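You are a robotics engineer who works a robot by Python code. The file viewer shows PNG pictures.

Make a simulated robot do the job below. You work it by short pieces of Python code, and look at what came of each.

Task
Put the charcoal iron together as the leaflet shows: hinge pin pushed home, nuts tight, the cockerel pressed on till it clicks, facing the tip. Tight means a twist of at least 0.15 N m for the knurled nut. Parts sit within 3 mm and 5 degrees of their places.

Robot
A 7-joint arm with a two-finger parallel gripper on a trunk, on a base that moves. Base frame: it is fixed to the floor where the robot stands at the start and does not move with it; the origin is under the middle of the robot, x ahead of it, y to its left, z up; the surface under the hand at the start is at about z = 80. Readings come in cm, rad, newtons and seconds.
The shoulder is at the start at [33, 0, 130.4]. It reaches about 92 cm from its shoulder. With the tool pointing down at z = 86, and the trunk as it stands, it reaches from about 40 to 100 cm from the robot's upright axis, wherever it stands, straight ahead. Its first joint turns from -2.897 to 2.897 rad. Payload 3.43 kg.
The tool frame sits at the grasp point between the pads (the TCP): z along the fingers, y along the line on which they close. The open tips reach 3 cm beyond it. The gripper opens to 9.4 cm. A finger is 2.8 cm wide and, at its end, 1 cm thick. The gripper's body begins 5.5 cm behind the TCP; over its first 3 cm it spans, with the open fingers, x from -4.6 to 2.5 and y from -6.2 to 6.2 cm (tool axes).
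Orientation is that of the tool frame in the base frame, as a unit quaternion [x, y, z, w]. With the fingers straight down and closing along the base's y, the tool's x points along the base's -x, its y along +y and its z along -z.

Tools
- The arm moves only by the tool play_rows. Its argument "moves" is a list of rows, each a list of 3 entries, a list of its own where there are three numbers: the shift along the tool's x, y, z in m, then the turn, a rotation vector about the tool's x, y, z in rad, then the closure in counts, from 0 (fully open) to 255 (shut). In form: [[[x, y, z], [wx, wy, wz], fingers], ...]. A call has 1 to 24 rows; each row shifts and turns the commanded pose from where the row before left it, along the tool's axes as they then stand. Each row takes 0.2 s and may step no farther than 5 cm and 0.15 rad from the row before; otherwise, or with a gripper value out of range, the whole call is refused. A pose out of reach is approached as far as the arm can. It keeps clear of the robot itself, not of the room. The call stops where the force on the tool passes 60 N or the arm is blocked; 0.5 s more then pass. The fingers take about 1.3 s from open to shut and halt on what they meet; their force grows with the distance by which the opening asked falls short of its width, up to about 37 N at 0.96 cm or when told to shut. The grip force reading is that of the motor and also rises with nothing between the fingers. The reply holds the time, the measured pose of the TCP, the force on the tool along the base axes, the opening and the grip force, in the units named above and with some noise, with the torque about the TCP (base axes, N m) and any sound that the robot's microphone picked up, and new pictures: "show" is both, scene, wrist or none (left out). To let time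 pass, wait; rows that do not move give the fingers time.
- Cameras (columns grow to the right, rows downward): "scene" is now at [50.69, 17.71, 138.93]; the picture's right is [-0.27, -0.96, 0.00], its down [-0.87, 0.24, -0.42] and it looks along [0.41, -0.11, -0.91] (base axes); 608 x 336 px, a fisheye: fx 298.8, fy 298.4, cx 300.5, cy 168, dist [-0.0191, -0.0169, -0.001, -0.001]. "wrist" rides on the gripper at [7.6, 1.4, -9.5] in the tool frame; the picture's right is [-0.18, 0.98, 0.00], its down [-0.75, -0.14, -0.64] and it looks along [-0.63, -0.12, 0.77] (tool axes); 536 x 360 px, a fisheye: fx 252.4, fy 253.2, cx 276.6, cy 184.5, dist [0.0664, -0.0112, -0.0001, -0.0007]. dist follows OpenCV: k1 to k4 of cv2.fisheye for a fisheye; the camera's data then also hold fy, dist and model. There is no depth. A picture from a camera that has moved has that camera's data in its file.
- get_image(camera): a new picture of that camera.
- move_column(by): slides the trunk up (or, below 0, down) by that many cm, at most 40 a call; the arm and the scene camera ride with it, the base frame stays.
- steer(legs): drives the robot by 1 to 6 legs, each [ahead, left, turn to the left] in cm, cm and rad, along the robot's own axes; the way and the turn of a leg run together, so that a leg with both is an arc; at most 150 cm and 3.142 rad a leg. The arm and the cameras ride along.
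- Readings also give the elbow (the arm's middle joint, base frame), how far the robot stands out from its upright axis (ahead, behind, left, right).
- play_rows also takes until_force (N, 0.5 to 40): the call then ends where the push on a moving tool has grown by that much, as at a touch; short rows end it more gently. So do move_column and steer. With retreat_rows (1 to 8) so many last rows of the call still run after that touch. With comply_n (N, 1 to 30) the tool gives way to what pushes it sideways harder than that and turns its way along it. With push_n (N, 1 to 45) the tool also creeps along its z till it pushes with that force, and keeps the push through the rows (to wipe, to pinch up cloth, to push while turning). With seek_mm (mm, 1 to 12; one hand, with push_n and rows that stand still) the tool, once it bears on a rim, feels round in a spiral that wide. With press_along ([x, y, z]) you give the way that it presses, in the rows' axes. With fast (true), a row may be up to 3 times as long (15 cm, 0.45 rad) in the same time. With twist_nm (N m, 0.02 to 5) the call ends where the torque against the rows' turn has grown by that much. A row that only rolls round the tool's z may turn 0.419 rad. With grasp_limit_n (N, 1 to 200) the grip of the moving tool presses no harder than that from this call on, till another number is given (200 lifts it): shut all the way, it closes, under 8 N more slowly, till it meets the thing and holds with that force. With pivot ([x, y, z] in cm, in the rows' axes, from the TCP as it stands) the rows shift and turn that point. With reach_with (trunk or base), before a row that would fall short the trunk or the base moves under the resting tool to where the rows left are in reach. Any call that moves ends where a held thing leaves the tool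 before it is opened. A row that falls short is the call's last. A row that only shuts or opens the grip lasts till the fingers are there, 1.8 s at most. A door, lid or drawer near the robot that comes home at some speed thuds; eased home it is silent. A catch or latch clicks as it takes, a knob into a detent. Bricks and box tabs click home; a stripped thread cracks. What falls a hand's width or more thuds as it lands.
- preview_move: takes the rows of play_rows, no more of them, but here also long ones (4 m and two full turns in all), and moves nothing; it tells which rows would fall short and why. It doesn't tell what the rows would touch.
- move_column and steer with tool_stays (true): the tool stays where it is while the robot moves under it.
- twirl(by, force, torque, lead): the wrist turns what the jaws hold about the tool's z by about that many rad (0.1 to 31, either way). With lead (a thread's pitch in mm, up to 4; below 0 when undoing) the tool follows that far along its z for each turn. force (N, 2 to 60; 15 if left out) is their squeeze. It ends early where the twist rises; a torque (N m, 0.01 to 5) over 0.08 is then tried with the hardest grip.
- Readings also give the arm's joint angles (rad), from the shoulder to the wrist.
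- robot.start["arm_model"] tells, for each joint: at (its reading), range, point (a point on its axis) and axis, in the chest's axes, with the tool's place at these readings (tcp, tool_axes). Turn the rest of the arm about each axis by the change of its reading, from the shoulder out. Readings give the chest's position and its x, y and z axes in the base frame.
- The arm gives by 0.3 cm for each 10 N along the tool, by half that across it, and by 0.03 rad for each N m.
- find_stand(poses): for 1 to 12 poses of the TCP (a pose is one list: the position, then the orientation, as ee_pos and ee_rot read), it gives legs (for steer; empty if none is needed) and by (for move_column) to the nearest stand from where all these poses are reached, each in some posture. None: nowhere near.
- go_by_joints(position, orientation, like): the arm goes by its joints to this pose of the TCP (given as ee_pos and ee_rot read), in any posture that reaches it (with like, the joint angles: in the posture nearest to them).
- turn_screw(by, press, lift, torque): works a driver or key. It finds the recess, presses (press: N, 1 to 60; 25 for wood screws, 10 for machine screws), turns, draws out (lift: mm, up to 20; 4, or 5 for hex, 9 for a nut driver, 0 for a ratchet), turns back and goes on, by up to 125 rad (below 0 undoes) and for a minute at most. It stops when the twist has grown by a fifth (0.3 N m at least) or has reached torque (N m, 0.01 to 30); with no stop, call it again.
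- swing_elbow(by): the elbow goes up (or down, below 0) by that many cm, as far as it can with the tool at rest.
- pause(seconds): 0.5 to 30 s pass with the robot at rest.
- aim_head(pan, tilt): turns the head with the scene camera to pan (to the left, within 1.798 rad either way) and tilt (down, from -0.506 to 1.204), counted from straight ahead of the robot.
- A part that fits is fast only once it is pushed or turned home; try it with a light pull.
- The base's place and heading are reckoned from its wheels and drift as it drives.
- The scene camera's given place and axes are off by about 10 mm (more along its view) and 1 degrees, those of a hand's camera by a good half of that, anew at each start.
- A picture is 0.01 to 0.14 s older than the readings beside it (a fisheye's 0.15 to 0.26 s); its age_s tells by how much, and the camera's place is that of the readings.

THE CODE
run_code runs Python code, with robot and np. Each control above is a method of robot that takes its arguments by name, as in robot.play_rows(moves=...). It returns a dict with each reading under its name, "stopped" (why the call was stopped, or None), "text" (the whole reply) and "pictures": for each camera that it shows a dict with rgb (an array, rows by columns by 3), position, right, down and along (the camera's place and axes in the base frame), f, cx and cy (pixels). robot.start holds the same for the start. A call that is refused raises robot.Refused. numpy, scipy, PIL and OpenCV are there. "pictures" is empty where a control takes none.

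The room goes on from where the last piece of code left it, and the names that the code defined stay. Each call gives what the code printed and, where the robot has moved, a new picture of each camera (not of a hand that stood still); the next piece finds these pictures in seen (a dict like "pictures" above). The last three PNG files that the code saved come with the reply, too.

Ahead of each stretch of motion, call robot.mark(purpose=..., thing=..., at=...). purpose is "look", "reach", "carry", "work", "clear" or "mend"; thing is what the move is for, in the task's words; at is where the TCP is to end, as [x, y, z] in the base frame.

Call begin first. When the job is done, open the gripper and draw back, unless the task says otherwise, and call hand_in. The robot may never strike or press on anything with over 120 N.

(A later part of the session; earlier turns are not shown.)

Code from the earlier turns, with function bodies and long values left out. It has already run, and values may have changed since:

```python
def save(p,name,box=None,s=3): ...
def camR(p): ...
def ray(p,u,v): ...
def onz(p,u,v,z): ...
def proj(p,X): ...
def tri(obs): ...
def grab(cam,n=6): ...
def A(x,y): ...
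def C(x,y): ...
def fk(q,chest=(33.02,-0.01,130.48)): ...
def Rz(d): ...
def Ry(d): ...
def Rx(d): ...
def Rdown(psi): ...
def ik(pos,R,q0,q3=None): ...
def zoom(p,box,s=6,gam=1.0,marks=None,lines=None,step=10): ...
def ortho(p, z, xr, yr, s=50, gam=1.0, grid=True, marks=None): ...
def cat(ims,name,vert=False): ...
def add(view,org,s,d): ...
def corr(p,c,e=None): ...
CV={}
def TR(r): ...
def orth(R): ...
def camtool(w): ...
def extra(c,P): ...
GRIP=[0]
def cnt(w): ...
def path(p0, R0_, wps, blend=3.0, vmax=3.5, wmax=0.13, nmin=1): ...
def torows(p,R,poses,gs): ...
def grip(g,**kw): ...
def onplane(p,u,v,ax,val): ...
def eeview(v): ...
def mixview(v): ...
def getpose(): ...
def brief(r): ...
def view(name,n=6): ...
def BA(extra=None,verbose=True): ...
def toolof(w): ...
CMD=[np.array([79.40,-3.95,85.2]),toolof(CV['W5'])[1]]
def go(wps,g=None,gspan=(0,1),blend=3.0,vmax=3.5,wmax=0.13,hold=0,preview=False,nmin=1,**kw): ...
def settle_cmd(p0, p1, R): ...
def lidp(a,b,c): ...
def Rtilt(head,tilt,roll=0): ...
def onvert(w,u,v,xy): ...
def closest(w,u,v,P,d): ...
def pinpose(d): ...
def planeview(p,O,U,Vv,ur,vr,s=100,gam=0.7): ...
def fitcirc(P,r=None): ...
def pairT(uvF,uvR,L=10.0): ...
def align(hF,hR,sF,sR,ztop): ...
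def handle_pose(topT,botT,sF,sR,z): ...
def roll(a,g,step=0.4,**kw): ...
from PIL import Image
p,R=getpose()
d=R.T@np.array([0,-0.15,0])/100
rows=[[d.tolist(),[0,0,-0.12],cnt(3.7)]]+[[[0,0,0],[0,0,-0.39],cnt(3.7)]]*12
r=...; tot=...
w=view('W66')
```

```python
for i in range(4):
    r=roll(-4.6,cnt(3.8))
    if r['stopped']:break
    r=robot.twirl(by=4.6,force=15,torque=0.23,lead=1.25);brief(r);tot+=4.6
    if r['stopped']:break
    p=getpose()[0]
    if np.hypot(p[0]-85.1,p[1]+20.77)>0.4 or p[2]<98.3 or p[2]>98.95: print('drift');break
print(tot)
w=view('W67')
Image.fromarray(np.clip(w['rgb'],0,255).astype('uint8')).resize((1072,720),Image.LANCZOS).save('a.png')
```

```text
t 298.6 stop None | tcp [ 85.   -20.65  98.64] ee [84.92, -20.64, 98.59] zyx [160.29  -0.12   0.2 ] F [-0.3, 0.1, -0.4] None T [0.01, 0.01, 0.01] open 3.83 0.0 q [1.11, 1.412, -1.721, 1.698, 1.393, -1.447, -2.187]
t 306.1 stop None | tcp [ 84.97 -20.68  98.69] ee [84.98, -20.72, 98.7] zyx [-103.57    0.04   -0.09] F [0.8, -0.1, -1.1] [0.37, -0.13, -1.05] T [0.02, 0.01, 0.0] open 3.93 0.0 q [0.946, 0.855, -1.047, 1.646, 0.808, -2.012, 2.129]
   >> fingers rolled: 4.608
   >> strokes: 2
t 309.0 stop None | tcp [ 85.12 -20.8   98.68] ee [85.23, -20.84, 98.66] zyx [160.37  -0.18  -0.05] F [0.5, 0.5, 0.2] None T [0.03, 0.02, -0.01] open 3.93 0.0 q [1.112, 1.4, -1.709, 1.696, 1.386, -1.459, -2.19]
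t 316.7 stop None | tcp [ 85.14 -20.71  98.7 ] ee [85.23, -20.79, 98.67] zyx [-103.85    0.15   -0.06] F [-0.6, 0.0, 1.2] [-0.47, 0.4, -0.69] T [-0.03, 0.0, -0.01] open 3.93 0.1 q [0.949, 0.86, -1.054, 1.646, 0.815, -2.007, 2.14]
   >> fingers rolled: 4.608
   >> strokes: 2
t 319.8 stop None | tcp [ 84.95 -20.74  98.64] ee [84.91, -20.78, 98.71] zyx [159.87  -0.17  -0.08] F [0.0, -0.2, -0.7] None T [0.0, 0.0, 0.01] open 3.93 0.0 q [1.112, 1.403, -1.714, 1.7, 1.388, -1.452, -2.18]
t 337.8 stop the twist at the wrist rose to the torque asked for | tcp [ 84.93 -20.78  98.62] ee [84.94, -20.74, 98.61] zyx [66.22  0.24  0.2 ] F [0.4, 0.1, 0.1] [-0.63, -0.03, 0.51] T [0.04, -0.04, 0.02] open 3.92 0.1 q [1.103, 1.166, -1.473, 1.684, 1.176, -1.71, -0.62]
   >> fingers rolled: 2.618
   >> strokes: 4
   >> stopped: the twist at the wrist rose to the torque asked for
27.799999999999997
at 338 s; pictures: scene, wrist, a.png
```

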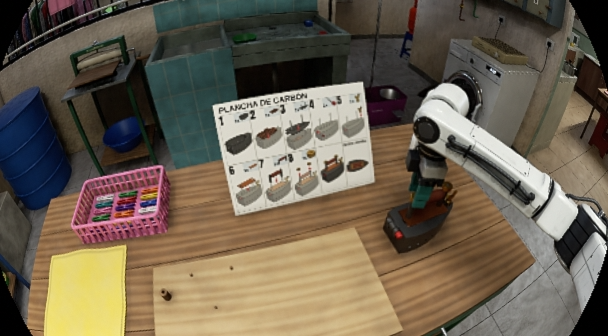

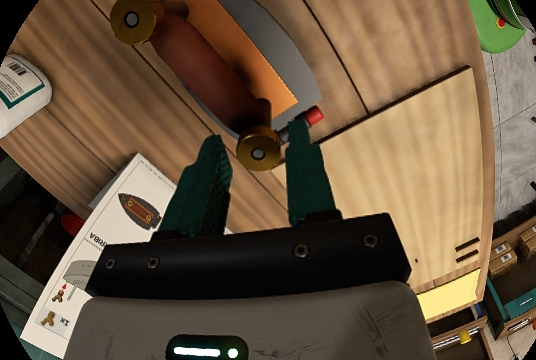

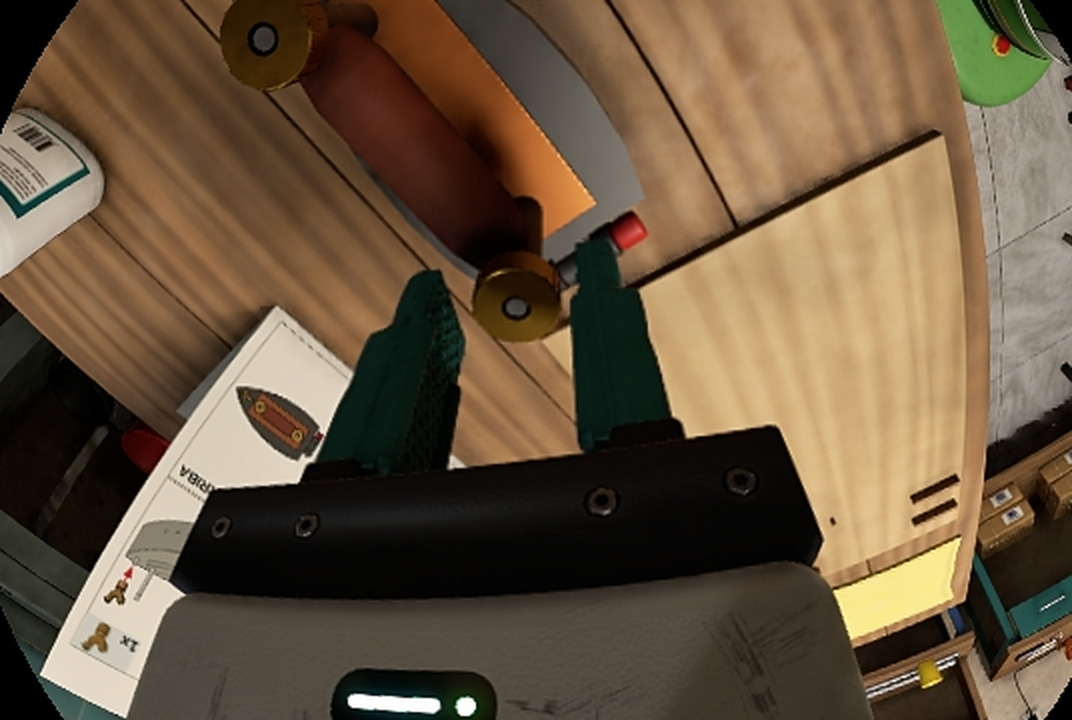

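```python
a=zoom(w,(215,100,335,190),8,0.7);b=zoom(w,(90,0,210,90),8,0.7)
a.save('a.png');b.save('b.png')
s=view('S67')
zoom(s,(370,160,480,260),8,0.7).save('c.png')
print(onz(w,258.2,153.4,96.1),onz(w,131,18.6,96.1))
```

```text
[ 84.99194705 -20.65237583  96.1       ] [ 85.33207675 -30.78924672  96.1       ]
at 338 s; pictures: a.png, b.png, c.png
```

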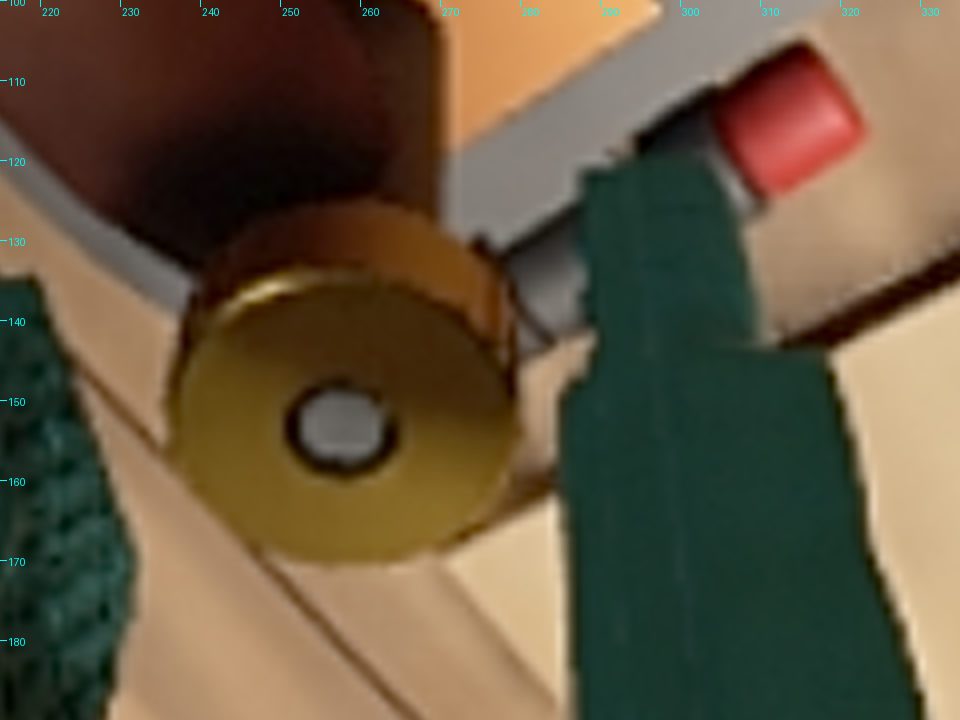

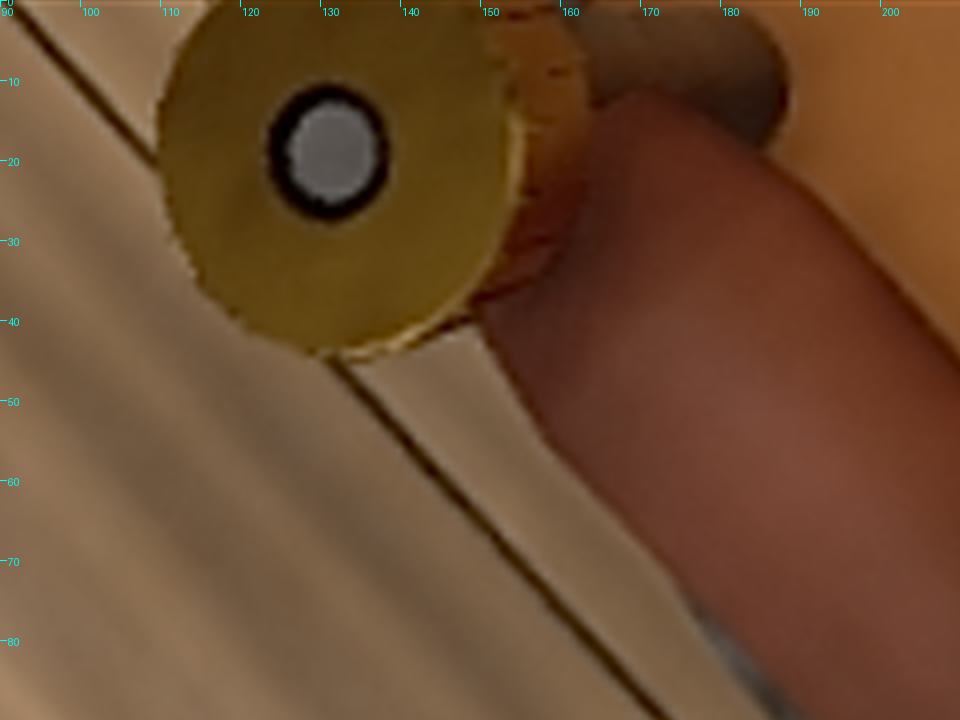

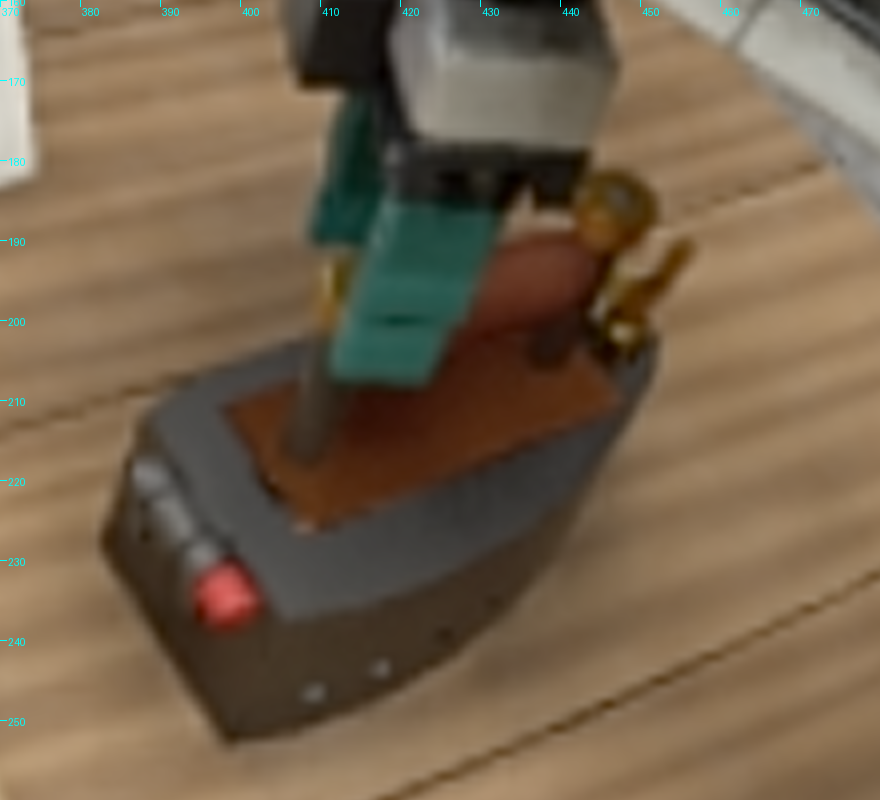

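```python
robot.mark(purpose='clear',thing='second knurled nut',at=[74,-24,110])
CMD[:]=getpose();GRIP[0]=cnt(3.9)
p,R=CMD
r=go(wps=[(p+np.array([0,0,7.0]),R),(np.array([74,-24,110.]),R)],g=0,gspan=(0.15,0.95),blend=3.0,vmax=3.0)
w=view('W68');s=view('S68')
Image.fromarray(np.clip(w['rgb'],0,255).astype('uint8')).resize((1072,720),Image.LANCZOS).save('a.png')
zoom(s,(370,160,480,260),8,0.7).save('b.png')
zoom(s,(205,75,385,220),6,1.0).save('c.png')
```

```text
t 340.3 stop None | tcp [ 74.02 -24.1  110.19] ee [74.0, -24.15, 110.23] zyx [66.07  0.52  0.43] F [0.9, 0.3, -0.6] None T [-0.01, -0.01, -0.02] open 9.39 0.0 q [1.424, 1.468, -1.491, 2.093, 1.522, -1.703, -0.492]
   rows 9 meas-cmd [ 0.02 -0.1   0.19]
at 340 s; pictures: scene, wrist, a.png, b.png, c.png
```

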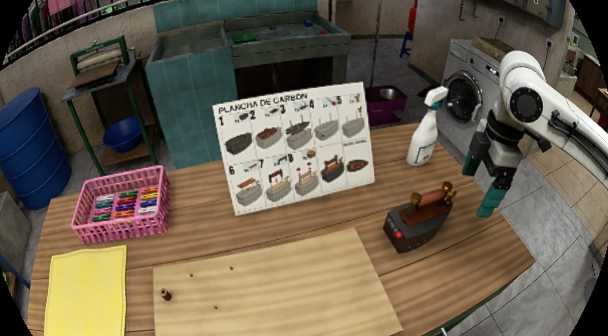

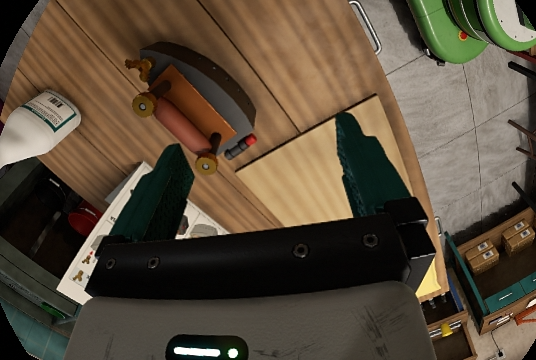

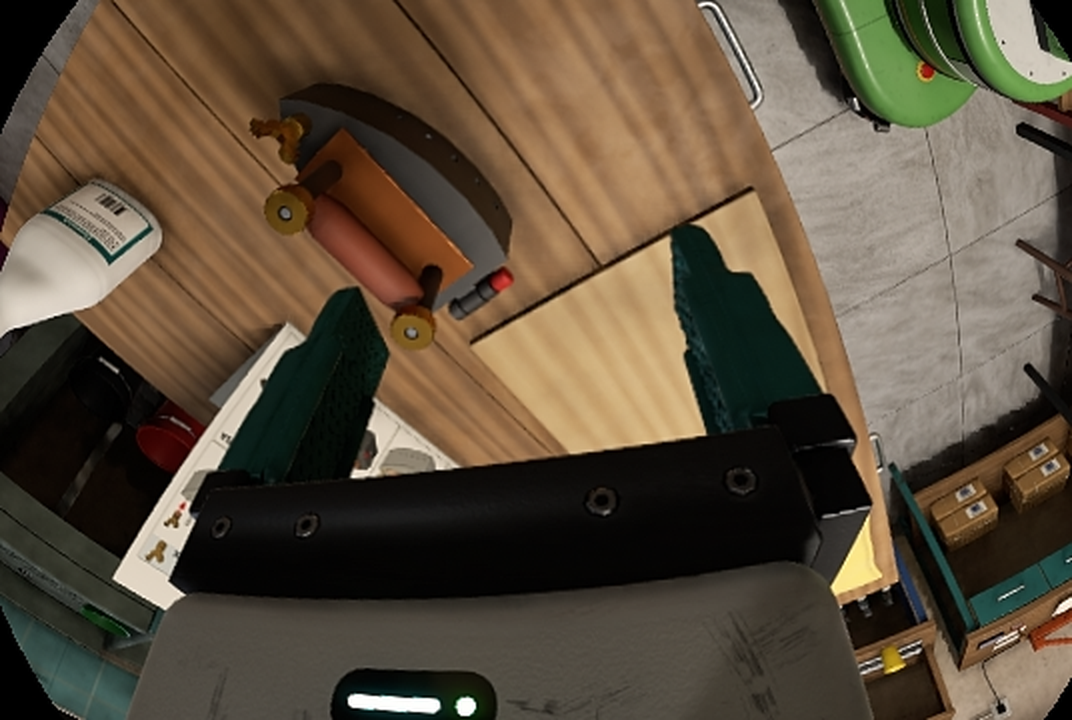

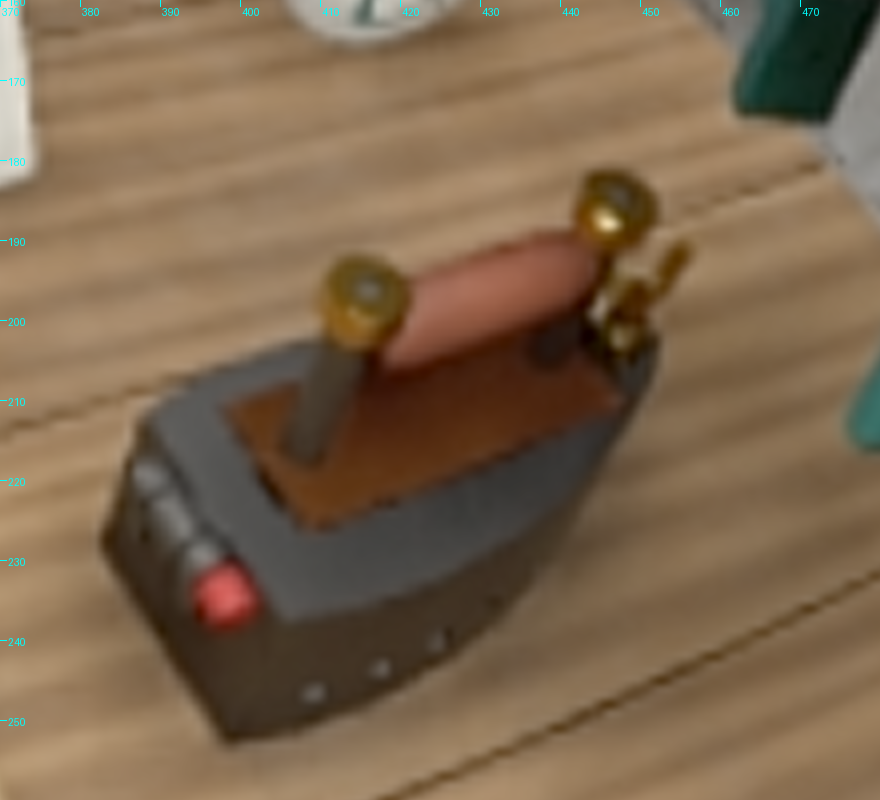

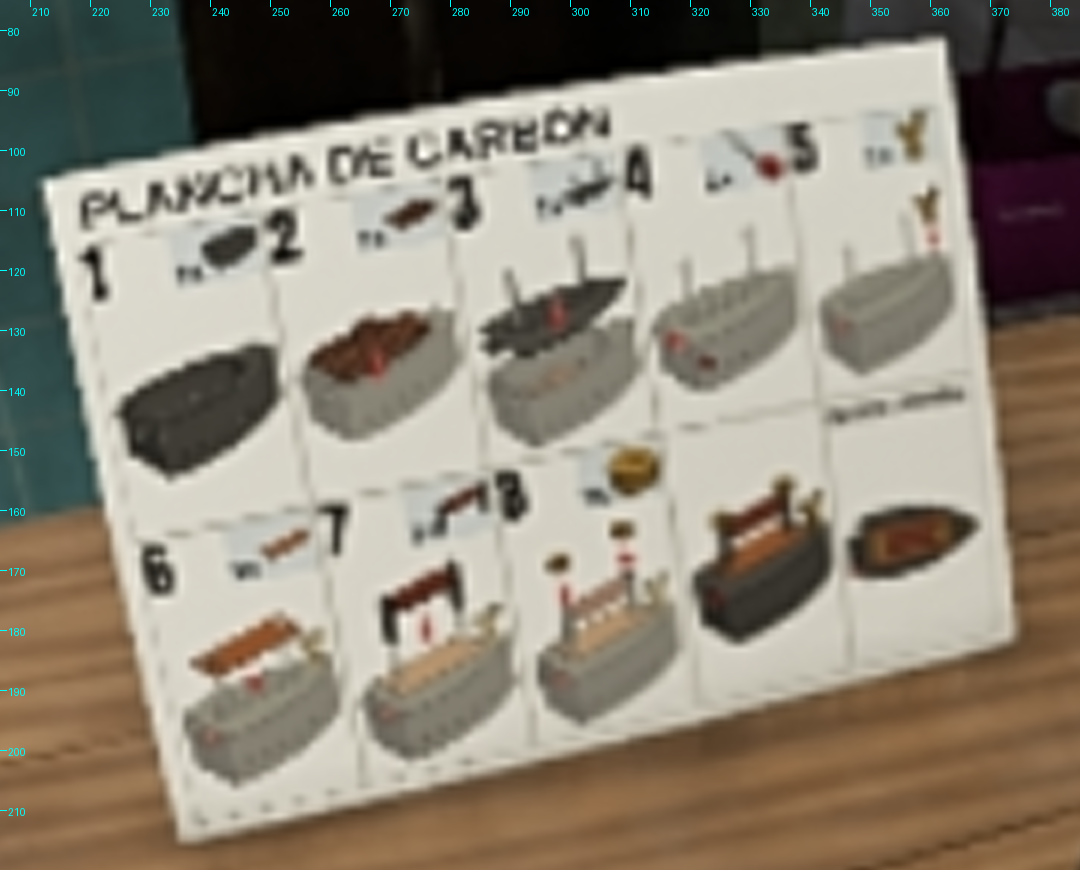

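```python
zoom(w,(115,30,270,185),7,0.65).save('a.png')
zoom(CV['W66'],(195,30,300,105),10,0.65).save('b.png')
s0=robot.start['pictures']['scene']['rgb']
Image.fromarray(np.vstack([s0,np.clip(s['rgb'],0,255).astype('uint8')])).resize((1216,1344),Image.LANCZOS).save('c.png')
```

```text
at 340 s; pictures: a.png, b.png, c.png
```

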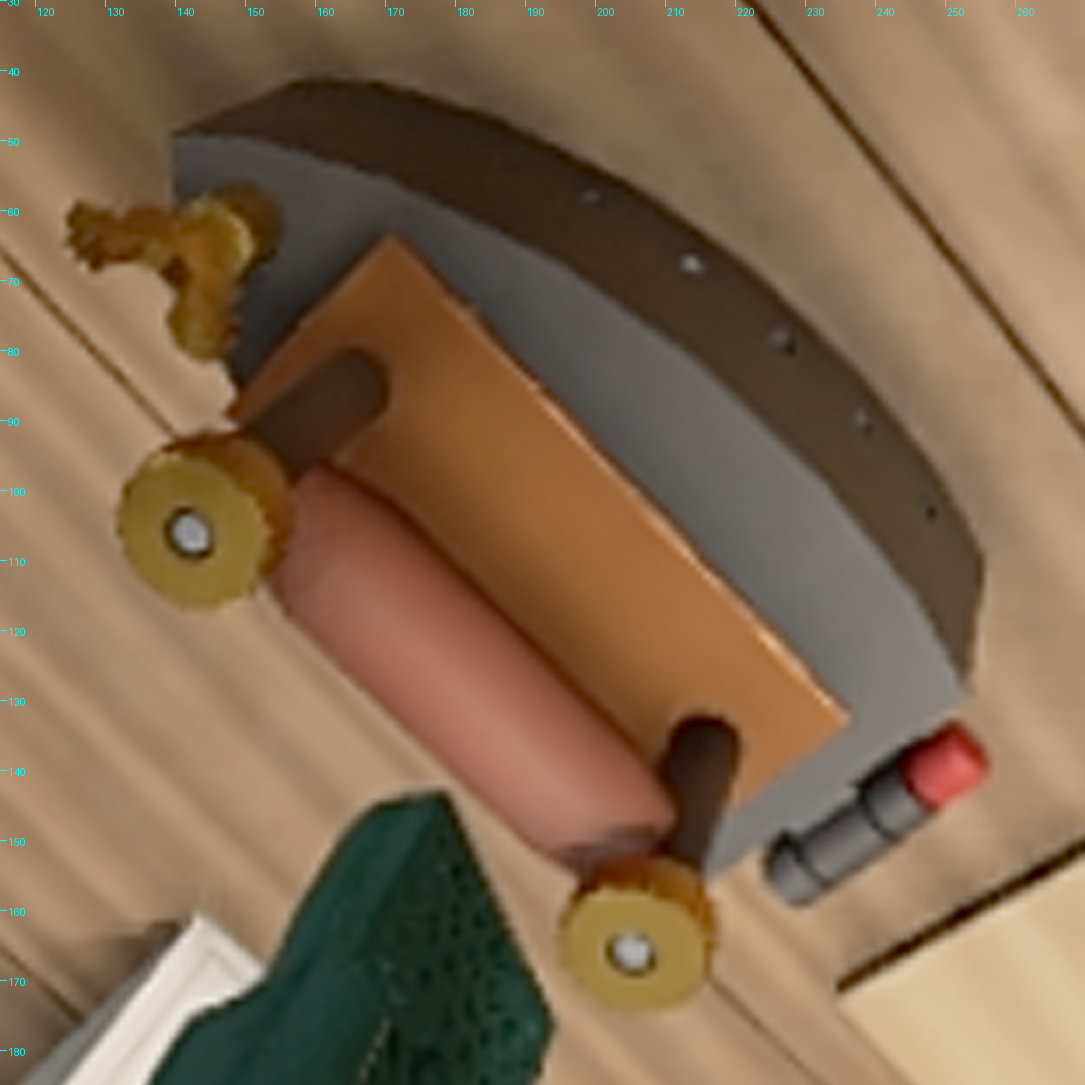

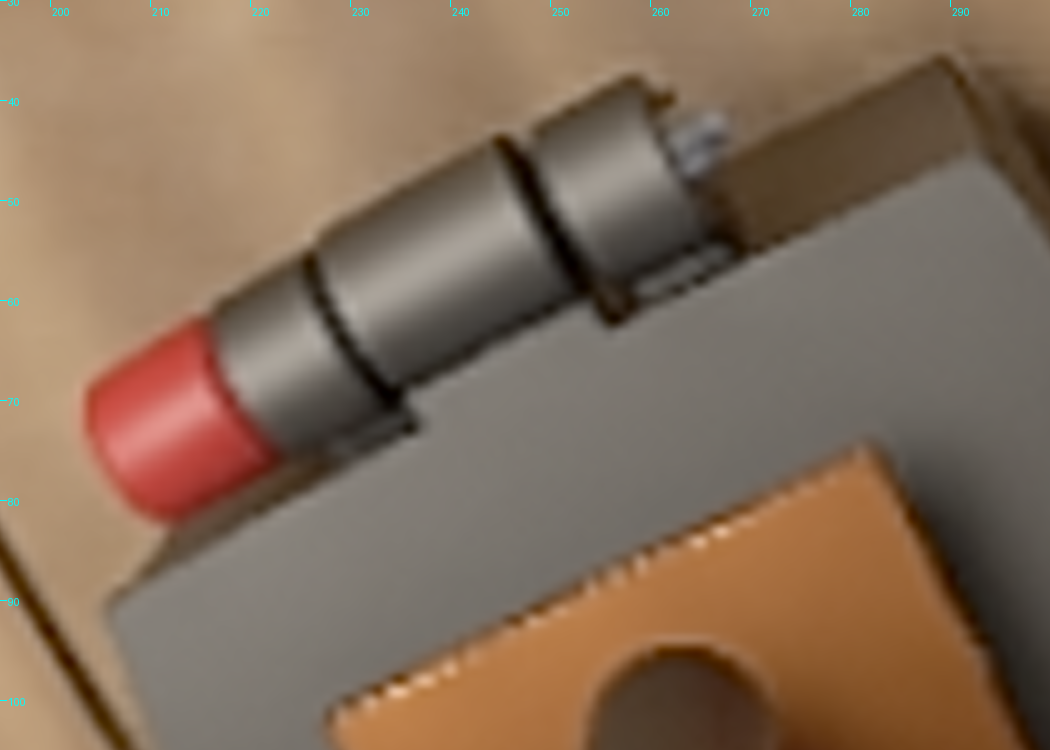

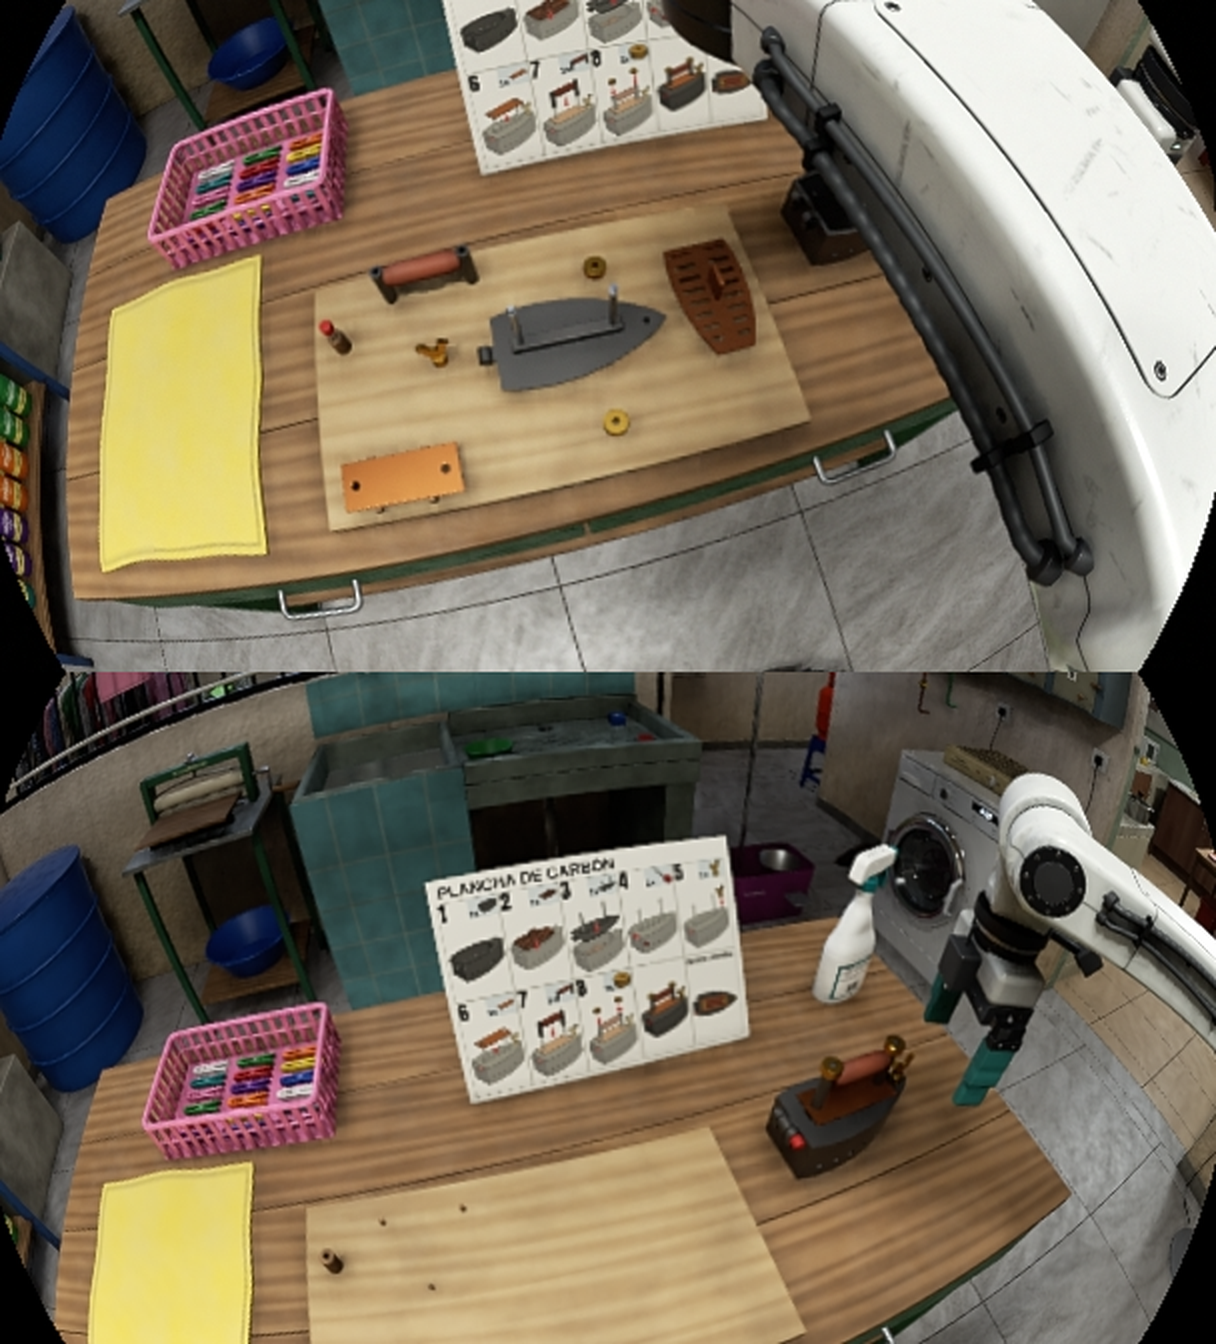

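Request:
hand_in()

```text
Handed in.
```

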